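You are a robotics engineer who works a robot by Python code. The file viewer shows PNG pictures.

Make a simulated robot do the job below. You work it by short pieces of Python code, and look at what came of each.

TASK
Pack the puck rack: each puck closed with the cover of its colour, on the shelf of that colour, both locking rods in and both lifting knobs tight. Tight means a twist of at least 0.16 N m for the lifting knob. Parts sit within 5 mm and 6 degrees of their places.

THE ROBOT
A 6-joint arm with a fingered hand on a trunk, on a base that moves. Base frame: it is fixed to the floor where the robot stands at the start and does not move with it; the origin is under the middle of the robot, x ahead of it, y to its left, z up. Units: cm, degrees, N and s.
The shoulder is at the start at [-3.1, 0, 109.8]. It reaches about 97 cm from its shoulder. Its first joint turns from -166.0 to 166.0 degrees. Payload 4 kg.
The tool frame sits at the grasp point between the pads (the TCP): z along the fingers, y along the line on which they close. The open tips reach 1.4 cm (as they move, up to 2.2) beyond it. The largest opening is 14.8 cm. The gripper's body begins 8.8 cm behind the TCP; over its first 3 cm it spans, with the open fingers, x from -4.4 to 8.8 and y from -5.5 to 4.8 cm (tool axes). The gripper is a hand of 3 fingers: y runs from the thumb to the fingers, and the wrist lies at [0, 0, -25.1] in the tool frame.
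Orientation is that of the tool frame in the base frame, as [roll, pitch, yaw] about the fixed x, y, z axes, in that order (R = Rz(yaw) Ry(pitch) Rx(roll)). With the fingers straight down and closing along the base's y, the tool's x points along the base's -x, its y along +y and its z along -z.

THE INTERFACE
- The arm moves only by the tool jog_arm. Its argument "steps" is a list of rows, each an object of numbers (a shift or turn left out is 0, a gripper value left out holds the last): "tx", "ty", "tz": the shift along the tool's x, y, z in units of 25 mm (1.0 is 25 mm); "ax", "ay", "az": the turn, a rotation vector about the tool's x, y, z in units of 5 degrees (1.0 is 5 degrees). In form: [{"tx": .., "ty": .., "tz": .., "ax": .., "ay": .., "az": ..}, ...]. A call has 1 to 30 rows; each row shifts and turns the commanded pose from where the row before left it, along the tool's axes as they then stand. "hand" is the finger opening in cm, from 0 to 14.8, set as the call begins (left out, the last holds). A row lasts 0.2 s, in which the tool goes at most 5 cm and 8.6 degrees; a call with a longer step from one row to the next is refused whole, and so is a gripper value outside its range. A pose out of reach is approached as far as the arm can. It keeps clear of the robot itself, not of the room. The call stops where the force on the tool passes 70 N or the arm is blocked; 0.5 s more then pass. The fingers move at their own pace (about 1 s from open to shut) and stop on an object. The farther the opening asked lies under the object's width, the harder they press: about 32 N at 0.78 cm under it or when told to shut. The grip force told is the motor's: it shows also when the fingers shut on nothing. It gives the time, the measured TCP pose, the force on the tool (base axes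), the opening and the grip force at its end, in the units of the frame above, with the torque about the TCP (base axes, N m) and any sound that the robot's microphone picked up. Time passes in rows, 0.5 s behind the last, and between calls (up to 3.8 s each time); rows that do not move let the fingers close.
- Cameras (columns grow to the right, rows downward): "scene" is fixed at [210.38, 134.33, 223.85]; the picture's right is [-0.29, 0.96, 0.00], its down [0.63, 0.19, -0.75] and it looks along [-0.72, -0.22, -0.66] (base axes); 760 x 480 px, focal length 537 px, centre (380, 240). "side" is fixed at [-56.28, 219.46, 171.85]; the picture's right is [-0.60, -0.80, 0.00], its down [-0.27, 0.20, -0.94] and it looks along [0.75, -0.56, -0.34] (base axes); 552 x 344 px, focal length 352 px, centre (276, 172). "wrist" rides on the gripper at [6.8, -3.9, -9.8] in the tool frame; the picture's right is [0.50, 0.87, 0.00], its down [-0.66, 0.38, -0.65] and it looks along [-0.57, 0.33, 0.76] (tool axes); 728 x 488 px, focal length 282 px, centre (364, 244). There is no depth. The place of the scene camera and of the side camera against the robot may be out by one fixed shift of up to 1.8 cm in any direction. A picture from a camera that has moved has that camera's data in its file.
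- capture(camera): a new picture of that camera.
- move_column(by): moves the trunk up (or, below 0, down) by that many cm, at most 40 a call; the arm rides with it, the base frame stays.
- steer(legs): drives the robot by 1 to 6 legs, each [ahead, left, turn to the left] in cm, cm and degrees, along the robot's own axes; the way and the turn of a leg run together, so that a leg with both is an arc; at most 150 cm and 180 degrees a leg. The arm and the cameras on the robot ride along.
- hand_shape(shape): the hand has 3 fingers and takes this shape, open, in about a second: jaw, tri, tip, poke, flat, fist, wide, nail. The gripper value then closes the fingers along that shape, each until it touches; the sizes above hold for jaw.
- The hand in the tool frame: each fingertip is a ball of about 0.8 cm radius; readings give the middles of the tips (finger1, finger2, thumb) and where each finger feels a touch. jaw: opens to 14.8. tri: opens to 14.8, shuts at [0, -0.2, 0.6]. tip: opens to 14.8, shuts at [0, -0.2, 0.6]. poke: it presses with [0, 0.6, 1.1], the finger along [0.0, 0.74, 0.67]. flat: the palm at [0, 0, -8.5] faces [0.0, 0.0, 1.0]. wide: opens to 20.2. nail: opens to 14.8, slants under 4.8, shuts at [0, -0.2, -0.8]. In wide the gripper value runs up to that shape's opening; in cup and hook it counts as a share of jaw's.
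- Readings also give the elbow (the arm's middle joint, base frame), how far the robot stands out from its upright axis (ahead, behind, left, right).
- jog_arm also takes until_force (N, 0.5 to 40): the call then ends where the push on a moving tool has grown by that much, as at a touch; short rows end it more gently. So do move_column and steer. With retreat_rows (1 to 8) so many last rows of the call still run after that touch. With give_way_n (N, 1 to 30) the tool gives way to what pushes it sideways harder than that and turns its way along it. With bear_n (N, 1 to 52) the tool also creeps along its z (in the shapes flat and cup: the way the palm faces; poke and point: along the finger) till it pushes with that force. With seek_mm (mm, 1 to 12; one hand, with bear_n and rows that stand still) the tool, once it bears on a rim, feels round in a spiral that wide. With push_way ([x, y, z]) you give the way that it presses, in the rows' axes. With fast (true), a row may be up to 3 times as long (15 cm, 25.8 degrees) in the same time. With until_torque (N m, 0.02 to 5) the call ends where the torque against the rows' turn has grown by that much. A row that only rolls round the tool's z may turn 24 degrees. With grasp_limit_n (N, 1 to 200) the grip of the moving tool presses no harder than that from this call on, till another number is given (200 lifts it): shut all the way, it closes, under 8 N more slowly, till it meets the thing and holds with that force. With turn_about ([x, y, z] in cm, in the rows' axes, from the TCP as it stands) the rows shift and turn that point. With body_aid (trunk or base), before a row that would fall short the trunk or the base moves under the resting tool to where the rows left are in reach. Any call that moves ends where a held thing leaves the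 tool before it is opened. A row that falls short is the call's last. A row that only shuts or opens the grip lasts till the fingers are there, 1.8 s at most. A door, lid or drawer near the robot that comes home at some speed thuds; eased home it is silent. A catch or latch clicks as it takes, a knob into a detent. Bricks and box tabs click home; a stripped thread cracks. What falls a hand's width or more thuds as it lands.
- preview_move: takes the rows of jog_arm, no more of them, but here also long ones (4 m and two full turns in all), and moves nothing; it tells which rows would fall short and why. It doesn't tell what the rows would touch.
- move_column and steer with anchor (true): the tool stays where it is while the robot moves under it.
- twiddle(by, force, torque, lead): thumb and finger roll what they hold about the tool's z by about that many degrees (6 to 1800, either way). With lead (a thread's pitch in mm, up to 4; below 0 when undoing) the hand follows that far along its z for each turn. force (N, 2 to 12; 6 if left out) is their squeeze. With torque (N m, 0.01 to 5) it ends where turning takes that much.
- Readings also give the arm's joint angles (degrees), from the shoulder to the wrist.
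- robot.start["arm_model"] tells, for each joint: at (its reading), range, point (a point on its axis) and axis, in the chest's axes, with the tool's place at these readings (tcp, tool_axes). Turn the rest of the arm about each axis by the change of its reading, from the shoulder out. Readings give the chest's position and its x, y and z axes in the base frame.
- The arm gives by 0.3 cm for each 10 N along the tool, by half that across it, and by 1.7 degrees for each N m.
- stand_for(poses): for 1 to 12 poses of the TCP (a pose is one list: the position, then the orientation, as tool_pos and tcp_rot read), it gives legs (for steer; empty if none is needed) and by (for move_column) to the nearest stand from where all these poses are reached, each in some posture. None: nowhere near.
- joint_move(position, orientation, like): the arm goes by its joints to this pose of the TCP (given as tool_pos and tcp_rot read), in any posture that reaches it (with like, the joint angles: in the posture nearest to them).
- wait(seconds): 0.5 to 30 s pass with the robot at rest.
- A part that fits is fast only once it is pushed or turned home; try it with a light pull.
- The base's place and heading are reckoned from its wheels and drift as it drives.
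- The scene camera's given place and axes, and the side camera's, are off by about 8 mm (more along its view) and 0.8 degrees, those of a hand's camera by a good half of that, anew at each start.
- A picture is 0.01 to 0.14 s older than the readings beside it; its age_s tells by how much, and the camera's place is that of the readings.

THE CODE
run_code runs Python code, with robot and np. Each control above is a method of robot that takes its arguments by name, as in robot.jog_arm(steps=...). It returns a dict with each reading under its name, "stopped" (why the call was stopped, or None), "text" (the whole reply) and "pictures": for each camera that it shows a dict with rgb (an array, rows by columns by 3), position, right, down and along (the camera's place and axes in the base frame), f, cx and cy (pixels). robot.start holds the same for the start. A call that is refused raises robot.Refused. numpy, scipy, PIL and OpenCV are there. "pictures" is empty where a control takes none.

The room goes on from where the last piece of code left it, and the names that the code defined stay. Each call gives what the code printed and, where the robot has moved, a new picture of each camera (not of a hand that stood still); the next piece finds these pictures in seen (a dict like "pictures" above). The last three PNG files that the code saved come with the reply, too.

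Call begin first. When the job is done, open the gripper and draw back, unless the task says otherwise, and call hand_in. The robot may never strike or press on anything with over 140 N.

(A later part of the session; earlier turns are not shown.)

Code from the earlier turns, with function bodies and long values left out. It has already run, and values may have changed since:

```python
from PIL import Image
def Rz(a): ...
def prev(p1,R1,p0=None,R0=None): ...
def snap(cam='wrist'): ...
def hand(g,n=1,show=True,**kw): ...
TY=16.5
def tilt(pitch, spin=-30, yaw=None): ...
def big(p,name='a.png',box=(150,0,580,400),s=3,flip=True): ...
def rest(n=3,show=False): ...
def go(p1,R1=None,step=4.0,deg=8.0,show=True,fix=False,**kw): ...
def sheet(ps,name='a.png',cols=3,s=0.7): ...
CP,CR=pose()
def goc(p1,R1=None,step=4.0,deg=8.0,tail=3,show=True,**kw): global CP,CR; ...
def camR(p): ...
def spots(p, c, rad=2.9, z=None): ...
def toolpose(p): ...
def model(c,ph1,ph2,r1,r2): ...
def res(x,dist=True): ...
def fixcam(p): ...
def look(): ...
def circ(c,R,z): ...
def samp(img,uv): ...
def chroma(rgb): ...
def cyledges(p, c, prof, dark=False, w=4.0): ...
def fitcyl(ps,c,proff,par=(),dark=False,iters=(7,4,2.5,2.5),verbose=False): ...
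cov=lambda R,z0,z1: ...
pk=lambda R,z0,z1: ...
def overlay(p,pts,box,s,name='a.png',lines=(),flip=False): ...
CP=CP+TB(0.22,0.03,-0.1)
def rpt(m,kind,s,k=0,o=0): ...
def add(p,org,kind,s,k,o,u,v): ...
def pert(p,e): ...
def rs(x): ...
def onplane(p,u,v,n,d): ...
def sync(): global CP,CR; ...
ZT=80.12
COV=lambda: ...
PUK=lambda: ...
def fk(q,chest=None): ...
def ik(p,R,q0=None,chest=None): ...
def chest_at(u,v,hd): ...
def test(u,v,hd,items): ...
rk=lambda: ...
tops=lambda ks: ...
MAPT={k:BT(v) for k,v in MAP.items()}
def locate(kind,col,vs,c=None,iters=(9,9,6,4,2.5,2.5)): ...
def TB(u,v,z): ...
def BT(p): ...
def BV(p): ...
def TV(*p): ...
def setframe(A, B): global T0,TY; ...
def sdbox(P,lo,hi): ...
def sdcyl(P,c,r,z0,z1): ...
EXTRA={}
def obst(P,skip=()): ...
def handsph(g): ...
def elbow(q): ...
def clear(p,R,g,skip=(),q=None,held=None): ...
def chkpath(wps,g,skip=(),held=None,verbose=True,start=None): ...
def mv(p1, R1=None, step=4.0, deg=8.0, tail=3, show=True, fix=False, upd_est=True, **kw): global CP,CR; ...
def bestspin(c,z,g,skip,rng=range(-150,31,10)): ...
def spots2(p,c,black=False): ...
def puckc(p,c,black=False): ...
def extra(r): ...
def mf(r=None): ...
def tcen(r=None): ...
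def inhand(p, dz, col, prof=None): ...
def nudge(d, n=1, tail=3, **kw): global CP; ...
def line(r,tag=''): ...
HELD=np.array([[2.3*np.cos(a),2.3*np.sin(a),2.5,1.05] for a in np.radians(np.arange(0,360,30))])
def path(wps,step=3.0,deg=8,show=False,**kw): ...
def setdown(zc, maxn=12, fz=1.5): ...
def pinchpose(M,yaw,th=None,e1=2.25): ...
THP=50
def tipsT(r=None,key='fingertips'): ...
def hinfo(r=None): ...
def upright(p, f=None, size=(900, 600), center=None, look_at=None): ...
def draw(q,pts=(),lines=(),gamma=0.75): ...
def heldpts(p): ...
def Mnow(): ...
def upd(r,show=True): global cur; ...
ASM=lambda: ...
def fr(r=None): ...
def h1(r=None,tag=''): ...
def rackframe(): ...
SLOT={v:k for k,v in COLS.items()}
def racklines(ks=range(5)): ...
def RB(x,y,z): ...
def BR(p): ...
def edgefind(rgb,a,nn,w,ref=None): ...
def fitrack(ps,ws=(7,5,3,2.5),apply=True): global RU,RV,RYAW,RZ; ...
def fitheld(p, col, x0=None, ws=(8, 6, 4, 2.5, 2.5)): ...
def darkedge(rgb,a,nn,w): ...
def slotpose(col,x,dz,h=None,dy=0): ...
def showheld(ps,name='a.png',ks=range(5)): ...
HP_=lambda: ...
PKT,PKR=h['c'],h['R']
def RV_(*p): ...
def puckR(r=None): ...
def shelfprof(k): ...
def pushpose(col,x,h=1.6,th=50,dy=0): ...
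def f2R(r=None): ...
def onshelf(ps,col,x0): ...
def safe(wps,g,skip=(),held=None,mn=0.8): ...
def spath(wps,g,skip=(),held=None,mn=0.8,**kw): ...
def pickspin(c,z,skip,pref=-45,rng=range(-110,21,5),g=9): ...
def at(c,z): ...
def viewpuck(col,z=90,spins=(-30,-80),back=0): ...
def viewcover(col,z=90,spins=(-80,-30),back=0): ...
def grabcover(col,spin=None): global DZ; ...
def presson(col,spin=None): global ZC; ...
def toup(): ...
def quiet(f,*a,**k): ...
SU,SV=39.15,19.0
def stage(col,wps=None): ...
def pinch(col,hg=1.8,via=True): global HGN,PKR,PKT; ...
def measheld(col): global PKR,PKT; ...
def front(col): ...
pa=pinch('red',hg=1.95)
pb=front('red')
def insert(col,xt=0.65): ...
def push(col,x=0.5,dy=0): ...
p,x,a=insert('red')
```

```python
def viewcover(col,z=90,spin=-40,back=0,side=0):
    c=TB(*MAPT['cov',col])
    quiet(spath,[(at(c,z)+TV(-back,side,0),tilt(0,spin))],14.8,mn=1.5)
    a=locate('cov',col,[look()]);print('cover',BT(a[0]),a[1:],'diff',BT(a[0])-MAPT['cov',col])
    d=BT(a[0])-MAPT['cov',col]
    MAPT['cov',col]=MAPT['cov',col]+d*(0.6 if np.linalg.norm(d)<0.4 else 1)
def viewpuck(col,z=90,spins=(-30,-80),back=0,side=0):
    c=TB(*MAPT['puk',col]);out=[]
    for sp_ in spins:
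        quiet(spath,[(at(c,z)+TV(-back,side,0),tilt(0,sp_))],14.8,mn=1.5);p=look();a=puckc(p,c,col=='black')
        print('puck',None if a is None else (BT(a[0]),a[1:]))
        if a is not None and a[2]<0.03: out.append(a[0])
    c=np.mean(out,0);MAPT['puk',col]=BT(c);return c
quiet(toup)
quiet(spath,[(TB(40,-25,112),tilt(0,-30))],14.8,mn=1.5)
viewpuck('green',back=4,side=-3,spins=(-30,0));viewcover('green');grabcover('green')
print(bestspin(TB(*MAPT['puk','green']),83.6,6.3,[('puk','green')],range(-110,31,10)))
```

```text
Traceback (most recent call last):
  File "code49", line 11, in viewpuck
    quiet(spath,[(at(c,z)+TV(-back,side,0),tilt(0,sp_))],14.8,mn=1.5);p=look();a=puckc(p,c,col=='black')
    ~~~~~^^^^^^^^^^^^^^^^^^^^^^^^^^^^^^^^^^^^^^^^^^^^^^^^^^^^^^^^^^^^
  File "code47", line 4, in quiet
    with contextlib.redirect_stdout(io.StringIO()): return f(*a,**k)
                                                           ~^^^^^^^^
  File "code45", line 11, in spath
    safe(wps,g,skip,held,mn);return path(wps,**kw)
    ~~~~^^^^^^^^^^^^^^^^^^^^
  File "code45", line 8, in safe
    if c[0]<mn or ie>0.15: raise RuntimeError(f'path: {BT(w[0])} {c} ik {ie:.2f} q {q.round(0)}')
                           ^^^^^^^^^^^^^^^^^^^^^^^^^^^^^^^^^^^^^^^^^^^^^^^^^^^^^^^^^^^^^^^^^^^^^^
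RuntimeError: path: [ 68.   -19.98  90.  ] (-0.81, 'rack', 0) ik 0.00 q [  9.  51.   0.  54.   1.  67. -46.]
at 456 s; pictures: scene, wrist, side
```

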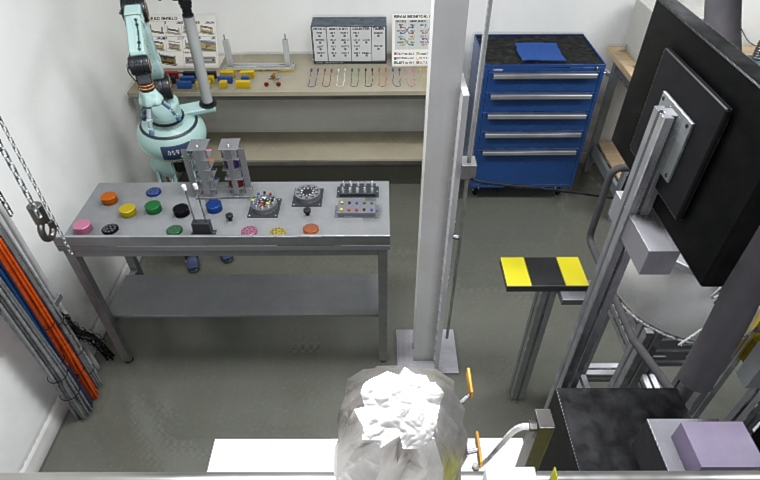

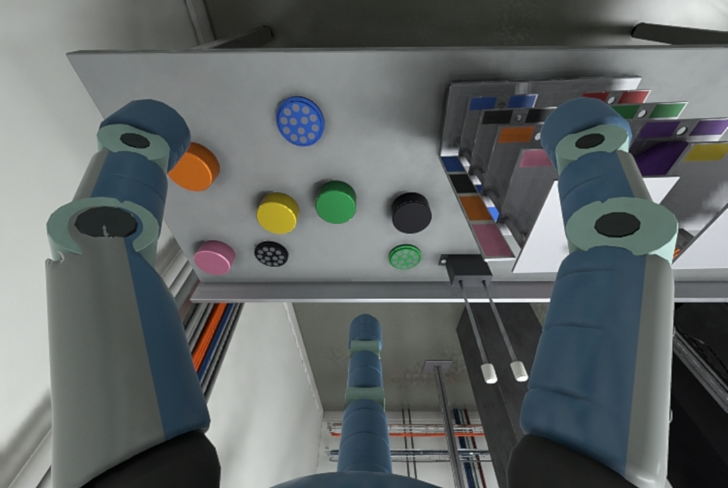

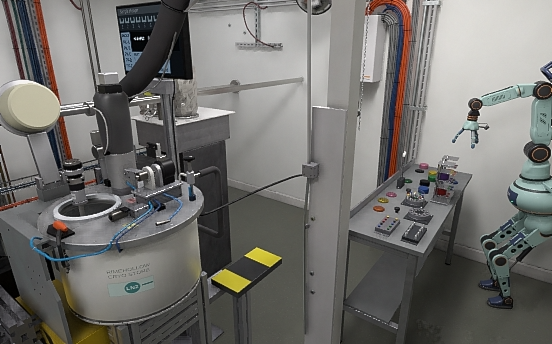

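```python
quiet(spath,[(TB(56,-31,98),tilt(0,-30))],14.8,mn=1.5)
viewpuck('green',back=4,side=-3,spins=(-30,0));viewcover('green');grabcover('green')
print(bestspin(TB(*MAPT['puk','green']),83.6,6.3,[('puk','green')],range(-110,31,10)))
```

```text
puck (array([ 72.11, -17.12,  81.33]), (13, 0.002, 81.26))
puck (array([ 72.14, -17.02,  81.33]), (13, 0.003, 81.39))
cover [ 58.17 -29.94  83.35] (49, np.float64(0.24050576801167106)) diff [ 0.04 -0.05  0.  ]
spin -45 3.7
T [ 58.18 -29.79  87.49] err [ 0.03  0.13 -0.01] [-0.28  0.14 -0.28] F [0.08 0.6  0.6 ] gap 9.55 gf 0.0 q [ 16.  35.   0.  90.   3.  46. -40.]  
 t 468.9 gap 6.18 gf 27.9 r [3.68 3.8  3.72] touch [1, 1, 1] F [-0.13 -0.04 -0.08]  
dz 2.589999999999989 F [ 0.2   0.35 -0.24] cen [-0.02  0.03  3.29]
[(-0.08, -110), (1.29, -100), (1.07, -90), (0.68, -80), (0.46, -70), (0.39, -60), (0.46, -50), (0.74, -40), (1.48, -30), (1.67, -20), (1.89, -10), (2.26, 0), (2.72, 10), (1.79, 20), (1.07, 30)]
at 470 s; pictures: scene, wrist, side
```

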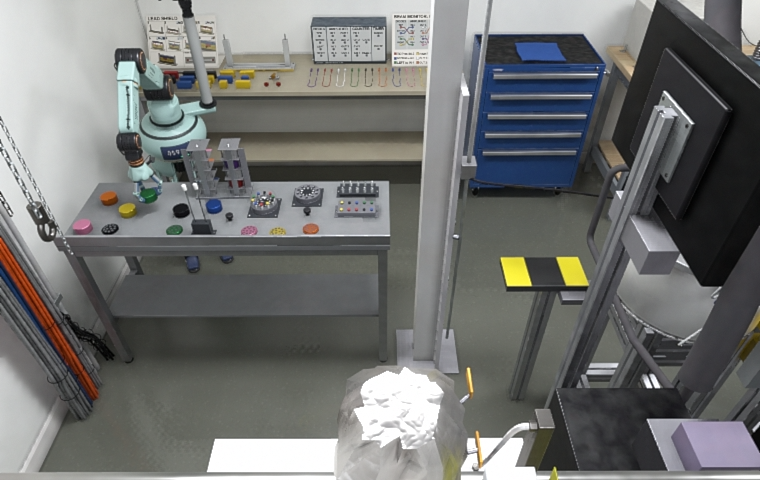

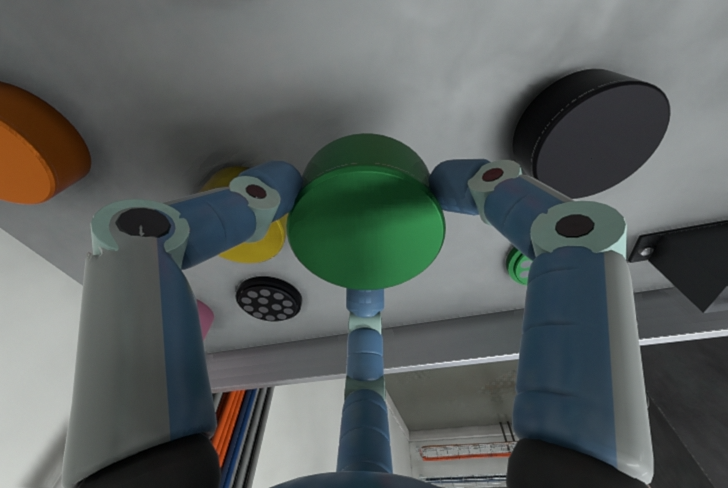

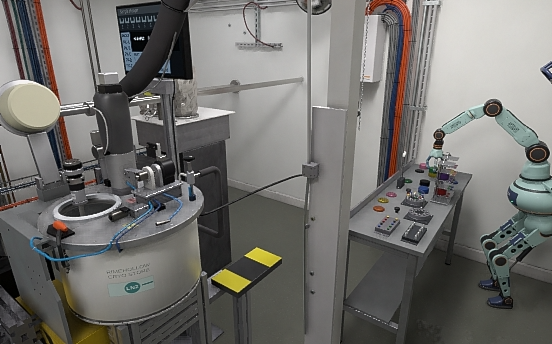

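```python
quiet(spath,[(TB(68,-25,89.5),tilt(0,0))],6.3,held=HELD,mn=1.5)
ok,p=presson('green',spin=5)
```

```text
spin 5 None
T [ 72.17 -17.26  89.03] err [ 0.05 -0.19  0.03] [-0.02  0.2   0.12] F [-0.35 -0.1  -0.1 ] gap 6.18 gf 27.2 q [  8.  72.   0.  13.   1.  87. -79.]  {'touch': [[2.82, 1.72, 0.54], [-2.91, 1.66, 0.47], [-0.09, -3.25, 0.46]]}
in hand (array([ 0.08, -0.01]), 43, np.float64(0.47)) [array([-0.03,  0.05,  3.3 ])]
T [ 72.18 -16.99  84.52] err [0.01 0.08 0.03] [-0.01  0.14  0.08] F [-0.32 -0.01 -0.5 ] gap 6.18 gf 27.8 q [  7.  74.   0.  15.   1.  82. -79.]  {'touch': [[2.82, 1.74, 0.47], [-2.99, 1.57, 0.51], [-0.15, -3.33, 0.5]]}
 cmd [ 72.18 -17.02  83.36] pos [ 71.94 -16.91  83.57] F [ 0.64 -0.56  0.99] T [-0.07 -0.03 -0.03] gap 6.18 gf 28.0  {'heard': 'snap'}
pressed cmd [ 72.18 -17.02  82.91] pos [ 72.13 -17.02  83.56] F [-0.51 -0.23  9.77] T [-0.09 -0.    0.01] gap 6.2 gf 27.9  
seat height 80.97000000000001 snap True
weight [ 0.1  -0.07 -1.58]
at 486 s; pictures: scene, wrist, side
```

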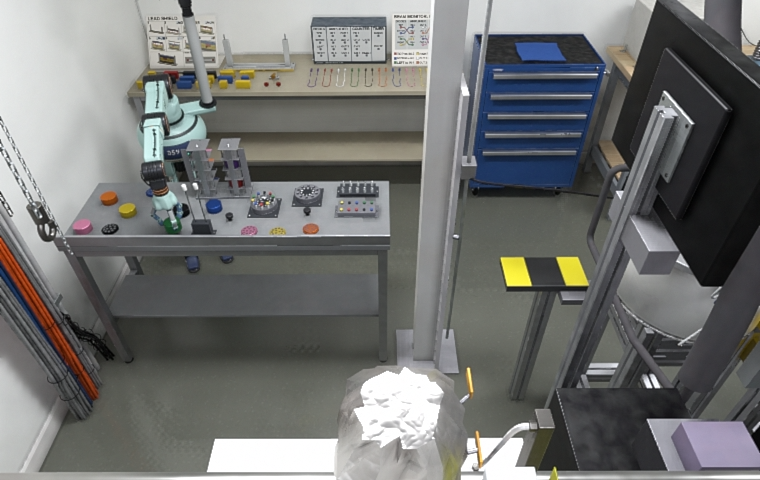

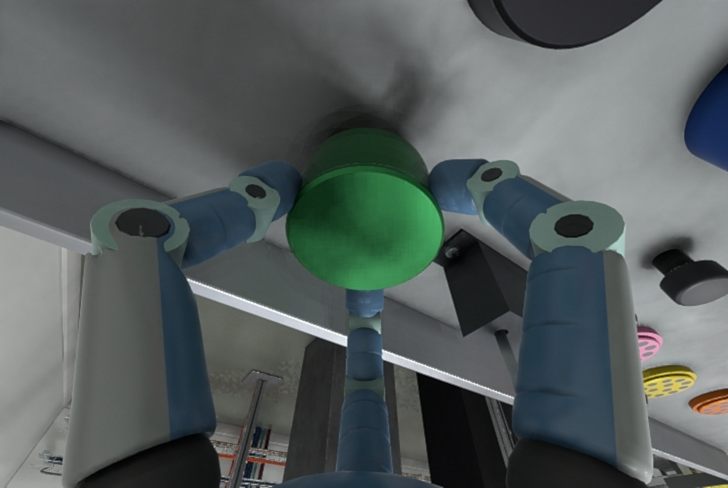

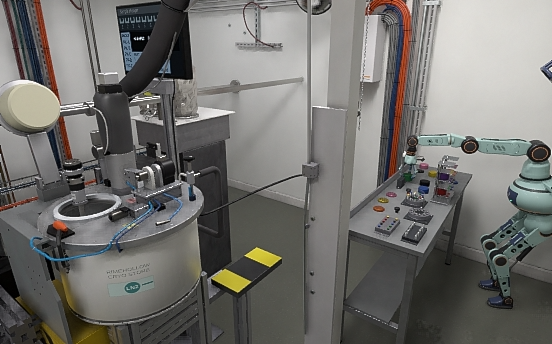

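```python
TAIL=lambda:[(TB(37,-20,113),tilt(0,-30)),(TB(36,SV,113),tilt(0,-30)),(TB(SU,SV,ZC+3),tilt(0,-30))]
stage('green',[(TB(70.5,-20,90),CR),(TB(62,-28,94),tilt(0,-20)),(TB(46,-32,106),tilt(0,-30))]+TAIL())
pa=pinch('green',hg=1.8);pb=front('green');showheld([pa,pb],ks=(1,2))
```

```text
T [38.84 18.95 86.59] err [-0.31 -0.05  0.03] [0.05 0.09 0.22] F [-0.44 -1.44 -1.5 ] gap 6.19 gf 27.3 q [-34.  53.   0.  58.  -6.  62.  -0.]  {'touch': [[2.82, 1.49, 0.51], [-2.94, 1.62, 0.47], [-0.07, -3.3, 0.49]]}
set cmd [39.1  19.02 83.27] pos [39.09 19.   83.58] F [0.23 0.47 2.26] T [-0.05  0.03 -0.02] gap 6.2 gf 27.8  
staged [39.09 19.  ] [39.2  19.06 84.15] (48, np.float64(0.2627593918248067))
T [37.26 18.9  80.33] err [-0.12 -0.13 -0.22] [-0.22  0.01  0.05] F [ 0.06  0.19 -0.4 ] gap 9.83 gf 0.1 q [-50.  59.   0.  81. -81.  55.  15.]  
 t 519.7 gap 7.86 gf 0.2 r [4.72 4.7  4.74] touch [] F [ 0.13 -0.01  0.28]  
 t 520.6 gap 6.94 gf 10.1 r [3.57 4.44 4.45] touch [0, 1, 1] F [ 0.19 -0.16  0.38]  
 t 522.1 gap 6.42 gf 10.1 r [2.61 4.4  4.32] touch [0, 1, 1] F [-0.15  0.26 -1.35]  
{'x': array([-0.37,  0.02,  0.5 , -1.21, -0.26]), 'n': 67, 'med': np.float64(0.29)}
 t 528.6 gap 6.47 gf 10.0 r [2.42 4.47 4.24] touch [0, 1, 1] F [-0.06 -0.17 -1.63]  
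{'x': array([-0.31,  0.02,  0.53, -0.31, -0.67]), 'n': 62, 'med': np.float64(0.17)}
puck [-5.79  6.46 90.33] axis [-0.01  0.    1.  ]
at 529 s; pictures: scene, wrist, side, a.png
```

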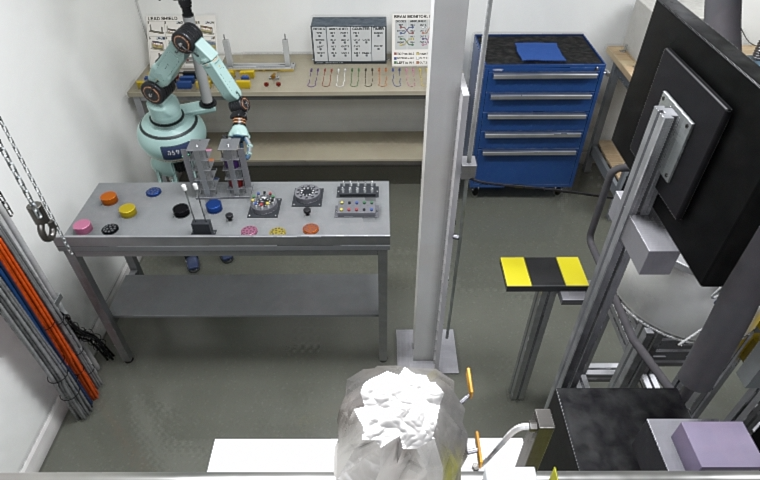

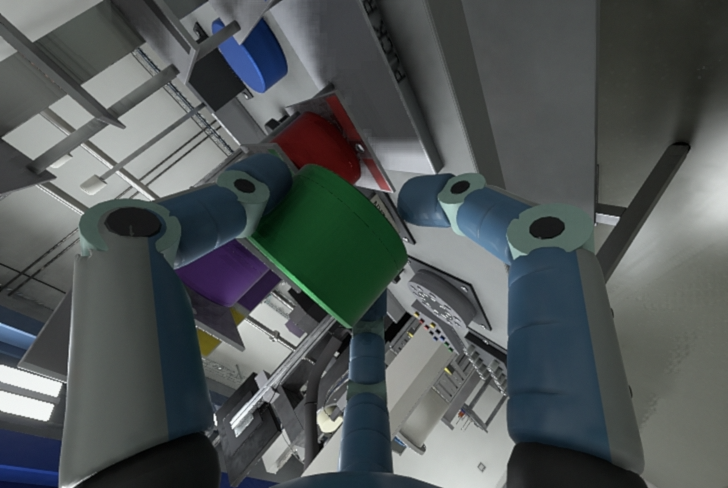

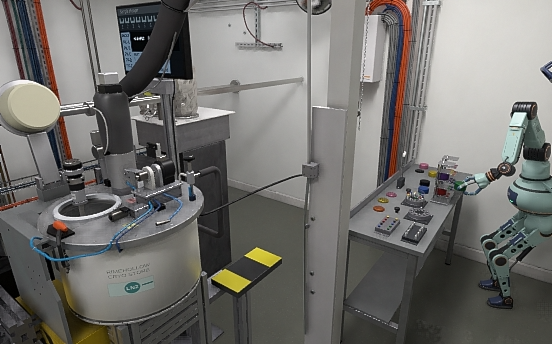

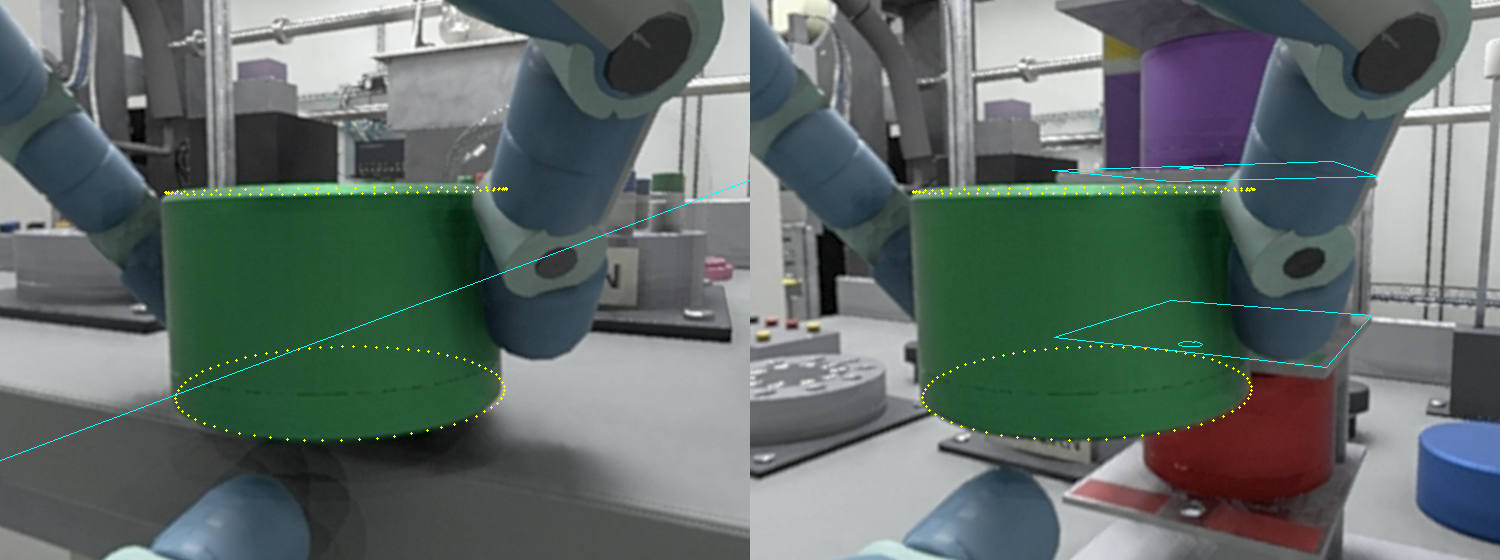

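```python
p,x,a=insert('green',xt=0.5);push('green',x)
quiet(toup)
quiet(spath,[(TB(40,-27,112),tilt(0,-30)),(TB(56,-34,98),tilt(0,-30))],14.8,mn=1.5)
viewpuck('black',back=2,spins=(-30,-80))
```

```text
[-0.99  6.4  90.22]  t 536.3 gap 6.47 gf 10.2 r [2.42 4.52 4.24] touch [0, 1, 1] F [ 0.07 -0.25 -1.15]  
down [-1.11  6.64 89.93]  t 539.0 gap 6.46 gf 10.1 r [2.42 4.45 4.24] touch [0, 1, 1] F [-0.    0.05  0.26]  
in [ 0.7   6.42 90.18] [ 0.03 -0.01  0.01]  t 546.5 gap 6.46 gf 10.0 r [2.42 4.45 4.24] touch [0, 1, 1] F [-0.18 -0.18 -1.46]  
down [ 0.59  6.52 90.12]  t 548.3 gap 6.46 gf 10.3 r [2.42 4.45 4.24] touch [0, 1, 1] F [-0.28 -0.02 -0.02]  
 t 549.9 gap 9.37 gf 0.1 r [5.4  5.41 5.41] touch [] F [-0.18  0.11  0.16]  
on shelf (array([-1.82, -1.47]), 20, np.float64(0.24))
front view (array([0.78, 0.13]), 27, np.float64(0.32))
pushed [ 0.41  6.72 91.73]  t 567.8 gap 14.72 gf 0.2 r [8.25 8.18 8.2 ] touch [0, 1, 0] F [-1.93  0.15  0.43]  
final (None, 0, 0)
puck (array([ 71.18, -44.04,  81.33]), (13, 0.001, 81.27))
puck (array([ 71.23, -43.92,  81.33]), (13, 0.005, 81.44))
at 582 s; pictures: scene, wrist, side, a.png
```

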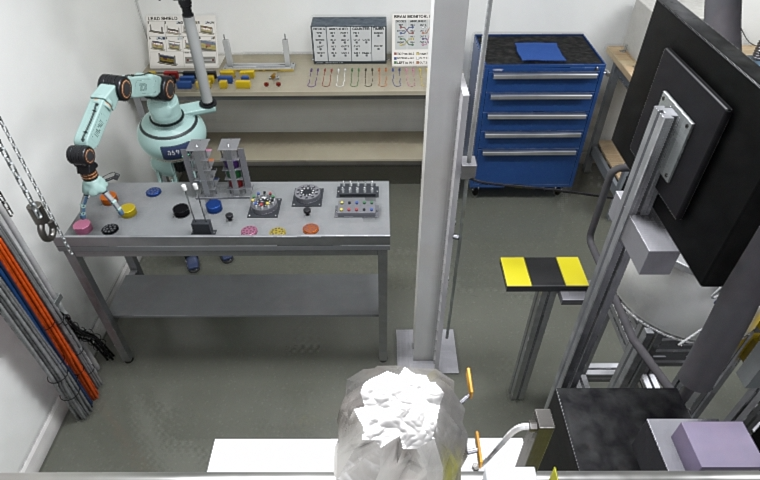

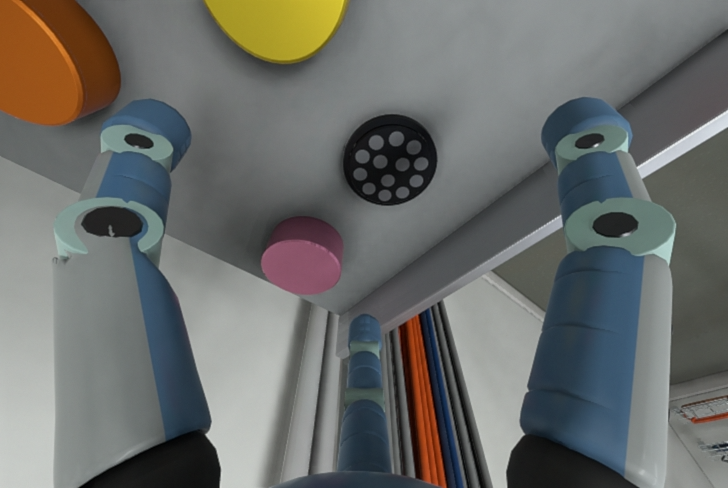

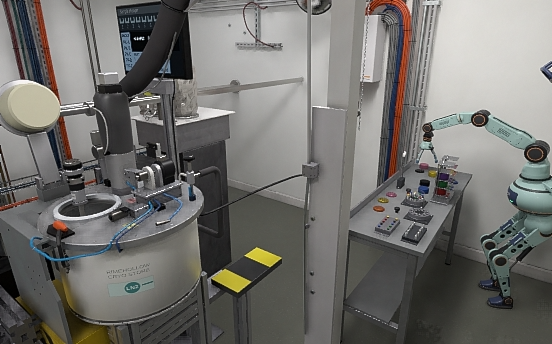

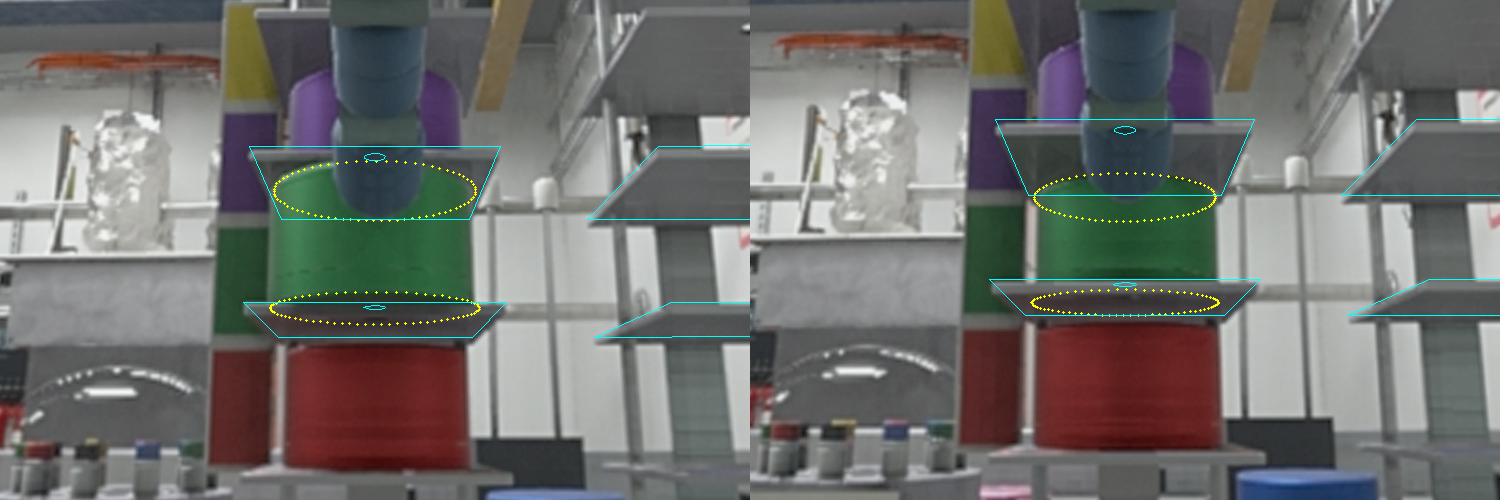

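```python
quiet(spath,[(TB(63,-28,91),tilt(0,-10))],14.8,mn=1.5)
viewcover('black',spin=20,back=-1,side=-4)
print(bestspin(TB(*MAPT['cov','black']),82.8,9,[('cov','black')],range(-110,51,10)))
hand(9,n=2,show=False)
grabcover('black',spin=20)
ok,p=presson('black')
```

```text
cover [ 60.39 -17.12  83.35] (74, np.float64(0.2118947946725222)) diff [0.09 0.06 0.  ]
[(3.45, -110), (3.25, -100), (3.44, -90), (2.77, -80), (2.13, -70), (1.3, -60), (0.61, -50), (0.17, -40), (0.61, -30), (1.82, -20), (3.26, -10), (3.57, 0), (3.45, 10), (3.25, 20), (3.44, 30), (4.06, 40), (4.2, 50)]
spin 20 None
T [ 60.25 -17.08  87.48] err [-0.11  0.07 -0.02] [ 0.22 -0.03 -0.18] F [-0.75 -0.4  -0.2 ] gap 9.01 gf 0.0 q [  4.  42.   0.  77.   1.  52. -92.]  
 t 594.4 gap 6.17 gf 27.3 r [3.87 3.76 3.66] touch [1, 1, 1] F [ 0.    0.04 -0.22]  
dz 2.799999999999997 F [-0.09  0.23 -0.38] cen [-0.01  0.05  3.29]
spin -45 2.0
T [ 71.07 -43.86  89.16] err [-0.14  0.12  0.16] [-0.28 -0.    0.12] F [ 0.53  0.36 -0.7 ] gap 6.13 gf 27.0 q [ 30.  56.   0.  48.   4.  68. -53.]  {'touch': [[2.91, 1.77, 0.61], [-2.86, 1.77, 0.52], [0.01, -3.02, 0.48]]}
in hand (array([-0.08,  0.25]), 47, np.float64(0.87)) [array([0.03, 0.24, 3.26])]
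T [ 71.07 -44.02  84.62] err [-0.09  0.02 -0.08] [-0.2  -0.14  0.18] F [ 0.54  0.05 -0.4 ] gap 6.12 gf 25.2 q [ 29.  59.   0.  49.   4.  64. -53.]  {'touch': [[2.9, 1.77, 0.5], [-2.87, 1.84, 0.47], [0.03, -3.06, 0.48]]}
 cmd [ 71.11 -44.03  83.5 ] pos [ 71.09 -44.06  83.55] F [-0.52  0.02  1.37] T [0.03 0.07 0.  ] gap 6.11 gf 24.9  {'heard': 'snap'}
pressed cmd [ 71.11 -44.03  83.05] pos [ 71.2  -44.09  83.5 ] F [-1.02 -0.36  8.04] T [ 0.09  0.02 -0.01] gap 6.11 gf 24.8  
seat height 80.7 snap True
weight [-0.29  0.1  -1.26]
at 611 s; pictures: scene, wrist, side
```

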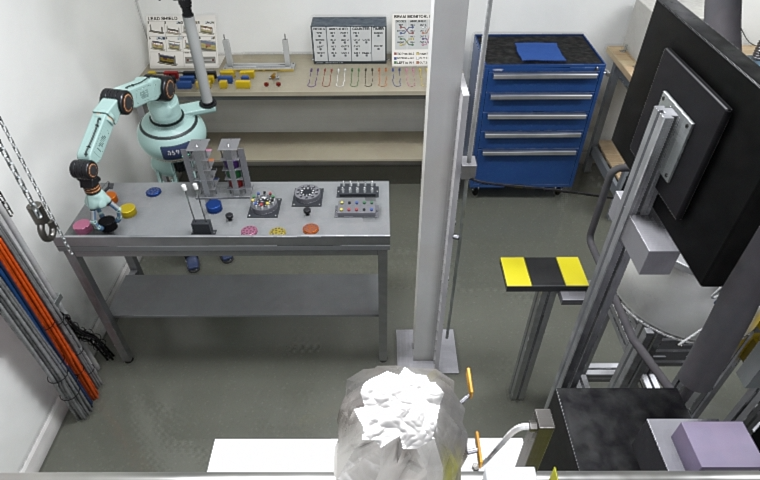

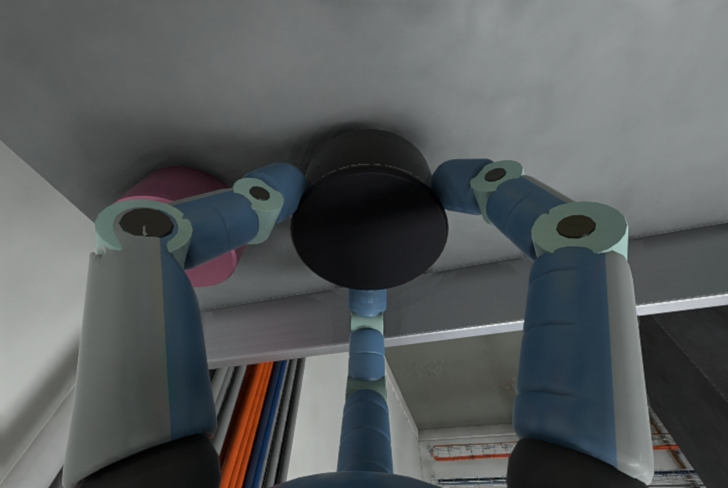

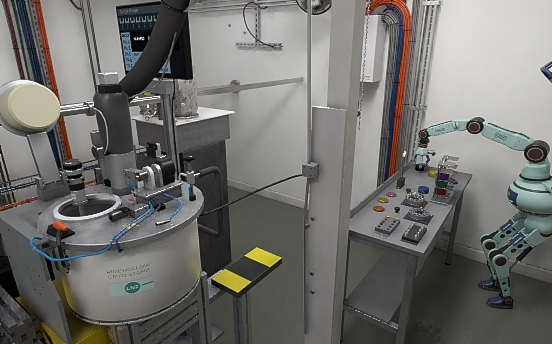

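```python
stage('black',[(TB(69,-43,92),CR),(TB(46,-34,106),tilt(0,-30))]+TAIL())
pa=pinch('black',hg=1.8)
p1,R1=slotpose('black',-6.5,0.35)
print(prev(p1,R1,TB(33,16,p1[2]),R1))
showheld([pa],ks=())
```

```text
T [39.52 19.05 86.59] err [0.37 0.05 0.09] [ 0.05  0.09 -0.28] F [-0.72 -0.3  -1.6 ] gap 6.07 gf 22.7 q [-34.  54.   0.  56.  -5.  62.  -0.]  {'touch': [[2.91, 1.89, 0.41], [-2.99, 1.94, 0.48], [-0.05, -3.01, 0.46]]}
set cmd [39.12 18.9  83.33] pos [39.13 18.63 83.62] F [0.66 0.24 2.4 ] T [-0.05  0.    0.03] gap 6.06 gf 22.2  
staged [39.13 18.63] [39.33 18.98 84.15] (75, np.float64(0.391094024541404))
T [37.36 18.84 80.53] err [-0.1   0.03 -0.02] [-0.18  0.19 -0.22] F [-0.39 -0.61  0.3 ] gap 9.98 gf 0.0 q [-50.  58.   0.  82. -81.  54.  15.]  
 t 643.5 gap 7.87 gf 0.0 r [4.81 4.74 4.77] touch [] F [0.16 0.11 0.61]  
 t 644.6 gap 6.57 gf 9.9 r [2.77 4.47 4.32] touch [0, 1, 1] F [ 0.53 -0.15  0.46]  
 t 646.0 gap 6.43 gf 9.6 r [2.56 4.32 4.32] touch [0, 1, 1] F [-0.06  0.19 -1.31]  
{'x': array([-0.08,  0.23,  0.26, -0.99, -0.08]), 'n': 73, 'med': np.float64(0.3)}
every row is in reach
fingertips at the last pose, as now bent (base frame): [[33.4, 0.4, 88.9], [35.1, 5.1, 92.2], [37.7, -2.1, 92.3]]
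at 646 s; pictures: scene, wrist, side, a.png
```

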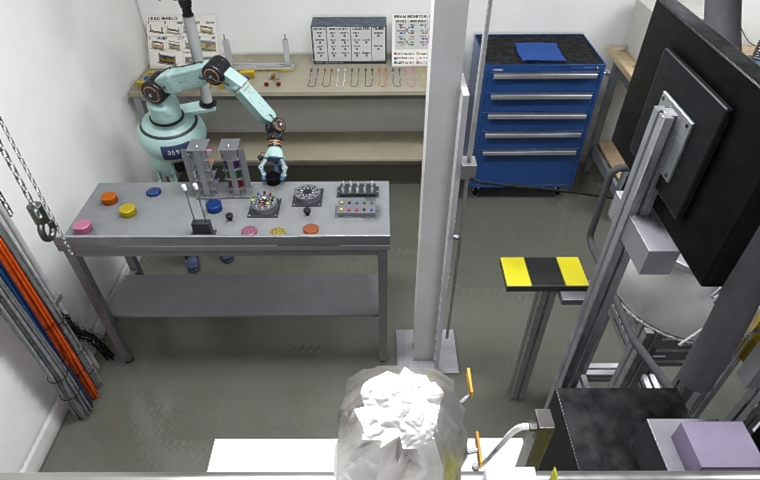

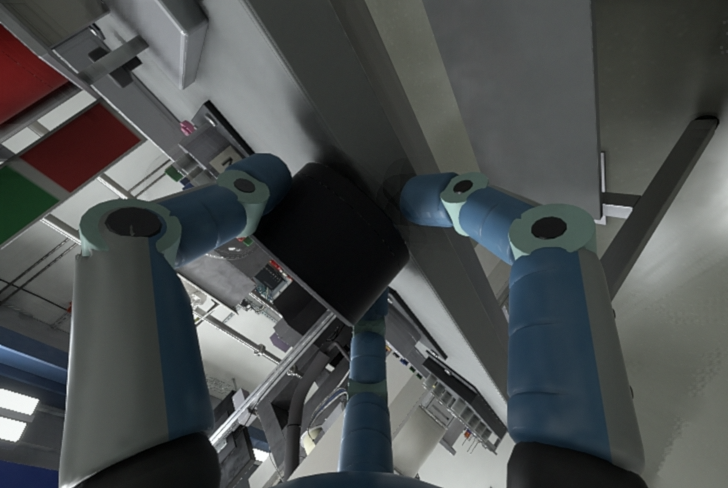

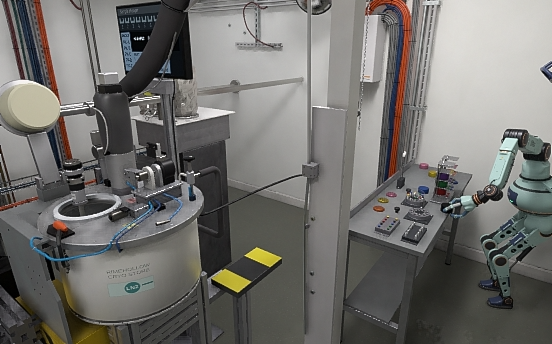

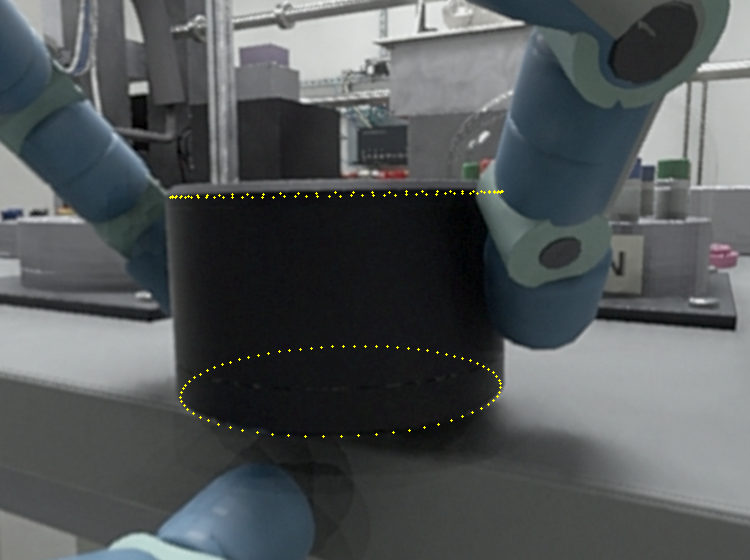

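```python
_measheld=measheld
def measheld(col):
    global PKT,PKR
    if col!='black': return _measheld(col)
    R0=tilt(THP,30).T@Rz(TY);c0=np.array([-2.25*np.cos(np.radians(30)),-1.125,0.55])+R0@[0,0,-2.3]
    PKT=c0+R0@[-0.28,0.12,0.33];PKR=R0;return look()
measheld('black')
pb=front('black');showheld([pa,pb],ks=(1,2))
```

```text
t 653.6 gap 6.5 gf 10.0 r [2.53 4.5  4.32] touch [0, 1, 1] F [ 0.5   0.05 -1.25]  
puck [-5.89 -6.48 90.34] axis [-0. -0.  1.]
at 654 s; pictures: scene, wrist, side, a.png
```

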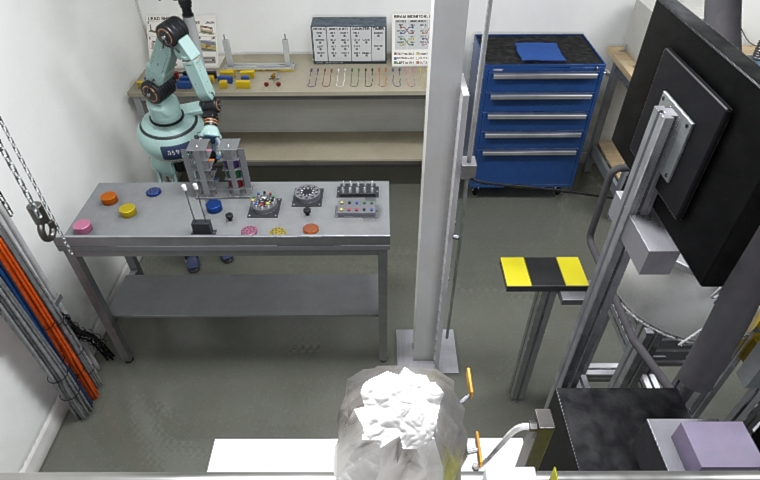

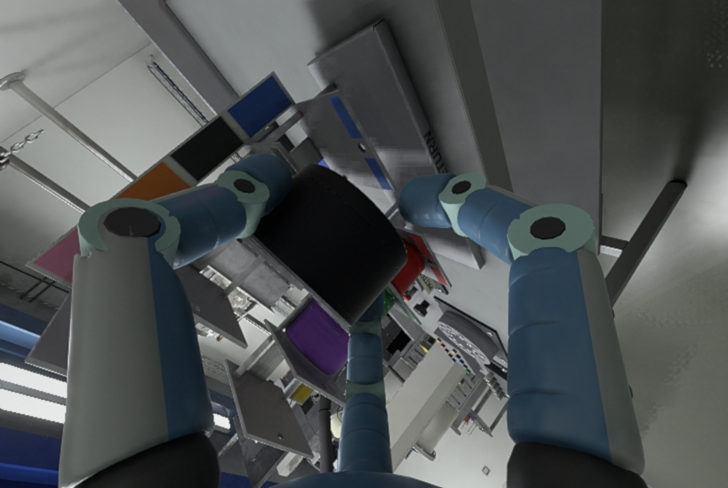

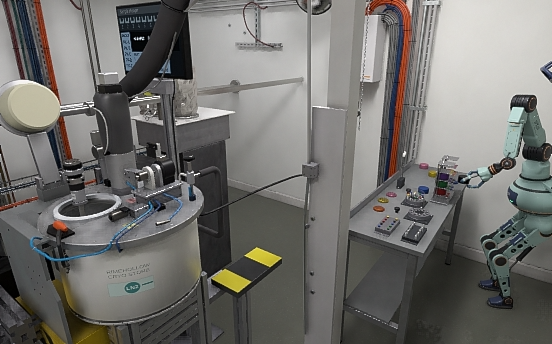

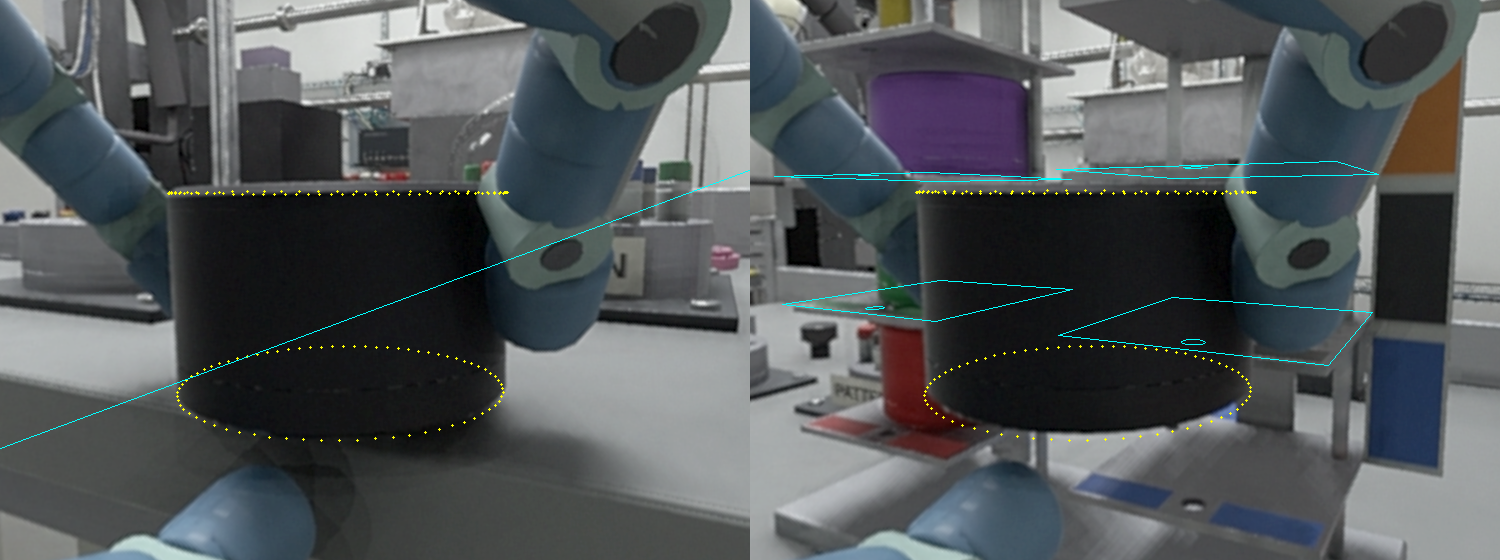

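```python
PKT=PKT+PKR@[0.05,0,0.12]
p,x,a=insert('black',xt=0.5)
print(prev(*pushpose('black',-7)))
push('black',x)
```

```text
[-1.09 -6.48 90.32]  t 661.1 gap 6.48 gf 10.1 r [2.53 4.41 4.32] touch [0, 1, 1] F [ 0.17  0.2  -1.59]  
down [-1.13 -6.55 90.06]  t 664.7 gap 6.49 gf 9.6 r [2.53 4.41 4.32] touch [0, 1, 1] F [-0.11  0.53  0.21]  
in [ 0.83 -6.57 90.29] [-0.01  0.03  0.01]  t 673.6 gap 6.49 gf 10.1 r [2.53 4.38 4.32] touch [0, 1, 1] F [-0.27 -0.01 -1.29]  
down [ 1.03 -6.72 89.99]  t 676.3 gap 6.5 gf 10.7 r [2.53 4.44 4.32] touch [0, 1, 1] F [-0.2   0.79  1.68]  
 t 677.9 gap 9.36 gf 0.0 r [5.42 5.59 5.43] touch [] F [-0.08  0.38  0.62]  
on shelf (array([ 0.79, -0.49]), 39, np.float64(0.2))
every row is in reach
fingertips at the last pose, as now bent (base frame): [[27.6, 3.6, 83.5], [34.2, 1.0, 89.9], [30.7, -5.4, 83.5]]
front view (array([-0.75,  0.34]), 37, np.float64(1.16))
pushed [-0.44 -6.2  91.66]  t 695.4 gap 14.73 gf 0.1 r [8.23 8.09 8.11] touch [0, 1, 0] F [-1.87  0.53 -0.17]  
final (array([ 3.94, -0.44]), 48, np.float64(0.38))
at 698 s; pictures: scene, wrist, side, a.png
```

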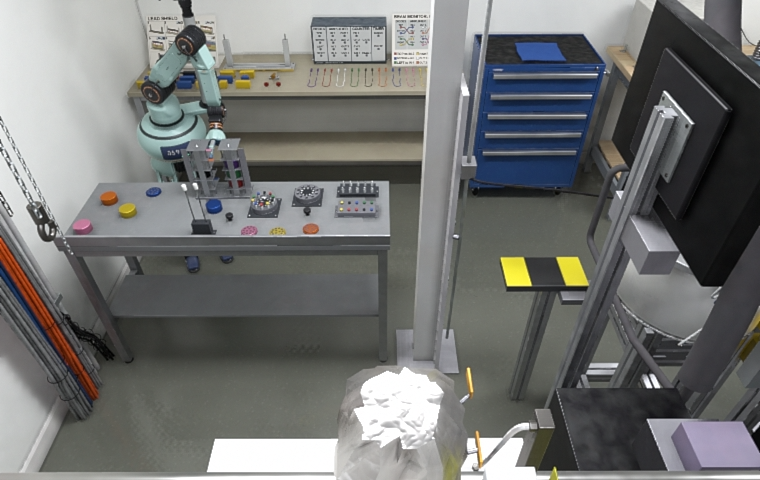

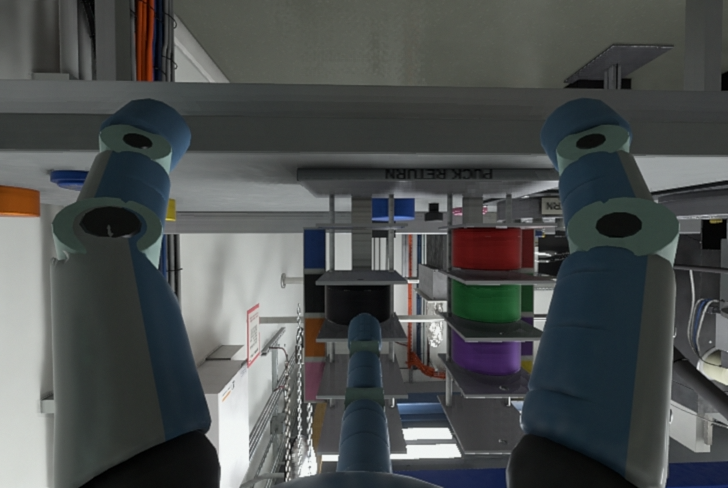

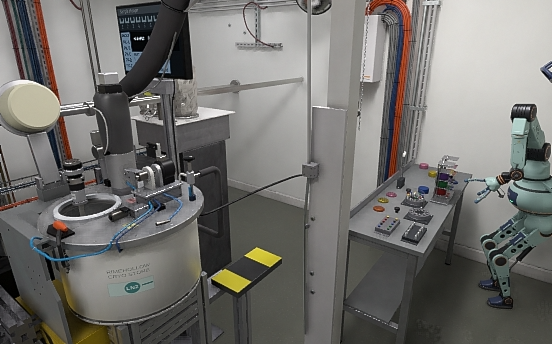

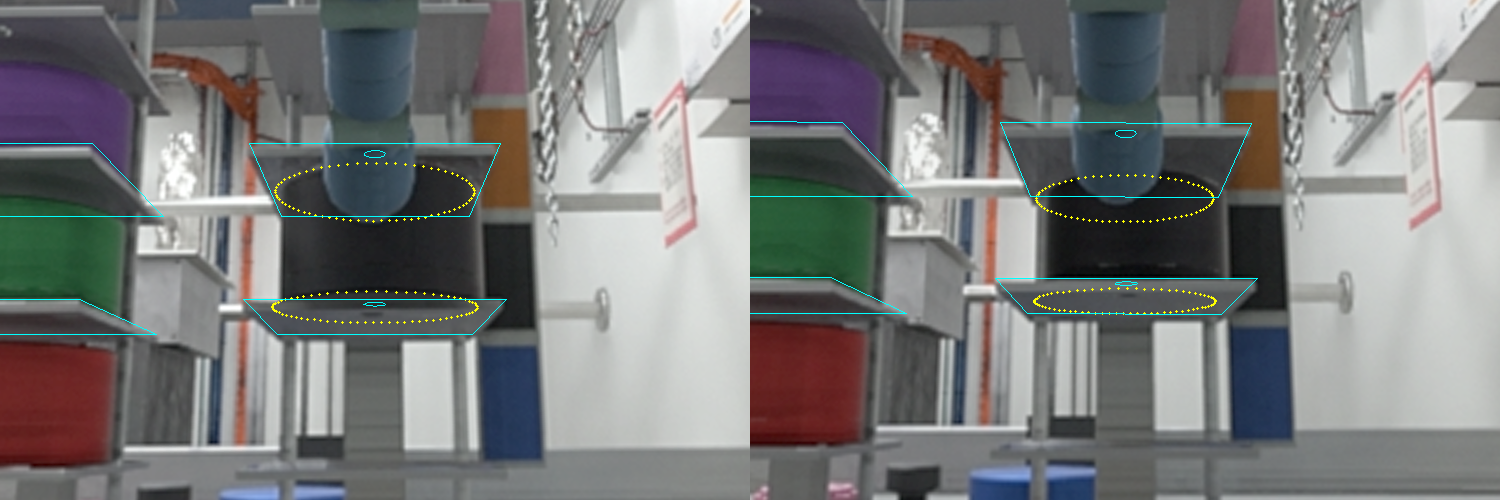

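```python
def repush(col,dy0,x0=-1.3,lim=2.5):
    s,k=SLOT[col];zs=85.03+5.01*k
    mv(*pushpose(col,x0,dy=dy0),step=1.5,fix=True,show=False)
    for i in range(14):
        r=nudge(RV_(0.2,0,0));print(f2R(),mf(r))
        if mf(r)[0]<-lim or f2R()[0]>0.9: break
    r=nudge(RV_(-3,0,0),n=3);rest();sync()
def viewslot(col,name='a.png'):
    s,k=SLOT[col];zs=85.03+5.01*k
    mv(*pushpose(col,-4,h=4.2),step=1.5,fix=True,show=False)
    p=look();c=RB(4.4,6.5*s,zs)
    Image.fromarray(draw(upright(p,look_at=c+[0,0,2],size=(900,600),f=1300),[circ(c,3.35,c[2]),circ(c,3.35,c[2]+3.9)],racklines((k,k+1)))).save(name)
repush('black',-1.1);viewslot('black')
```

```text
[-1.17 -7.62 91.6 ] [-0.23  0.12  0.01]
[-0.87 -7.44 91.73] [-0.11  0.12  0.05]
[-0.81 -7.51 91.82] [-0.07 -0.06  0.24]
[-0.48 -7.42 91.77] [ 0.11 -0.29 -0.07]
[-0.3  -7.54 91.71] [-0.19 -0.07  0.02]
[-0.29 -7.41 91.84] [-2.15  0.74  0.52]
[ 0.06 -7.32 91.86] [-0.11  0.08 -0.13]
[ 0.18 -7.67 91.84] [-1.22  0.3   0.24]
[ 0.24 -7.48 91.78] [-3.55 -0.42  0.34]
at 715 s; pictures: scene, wrist, side, a.png
```

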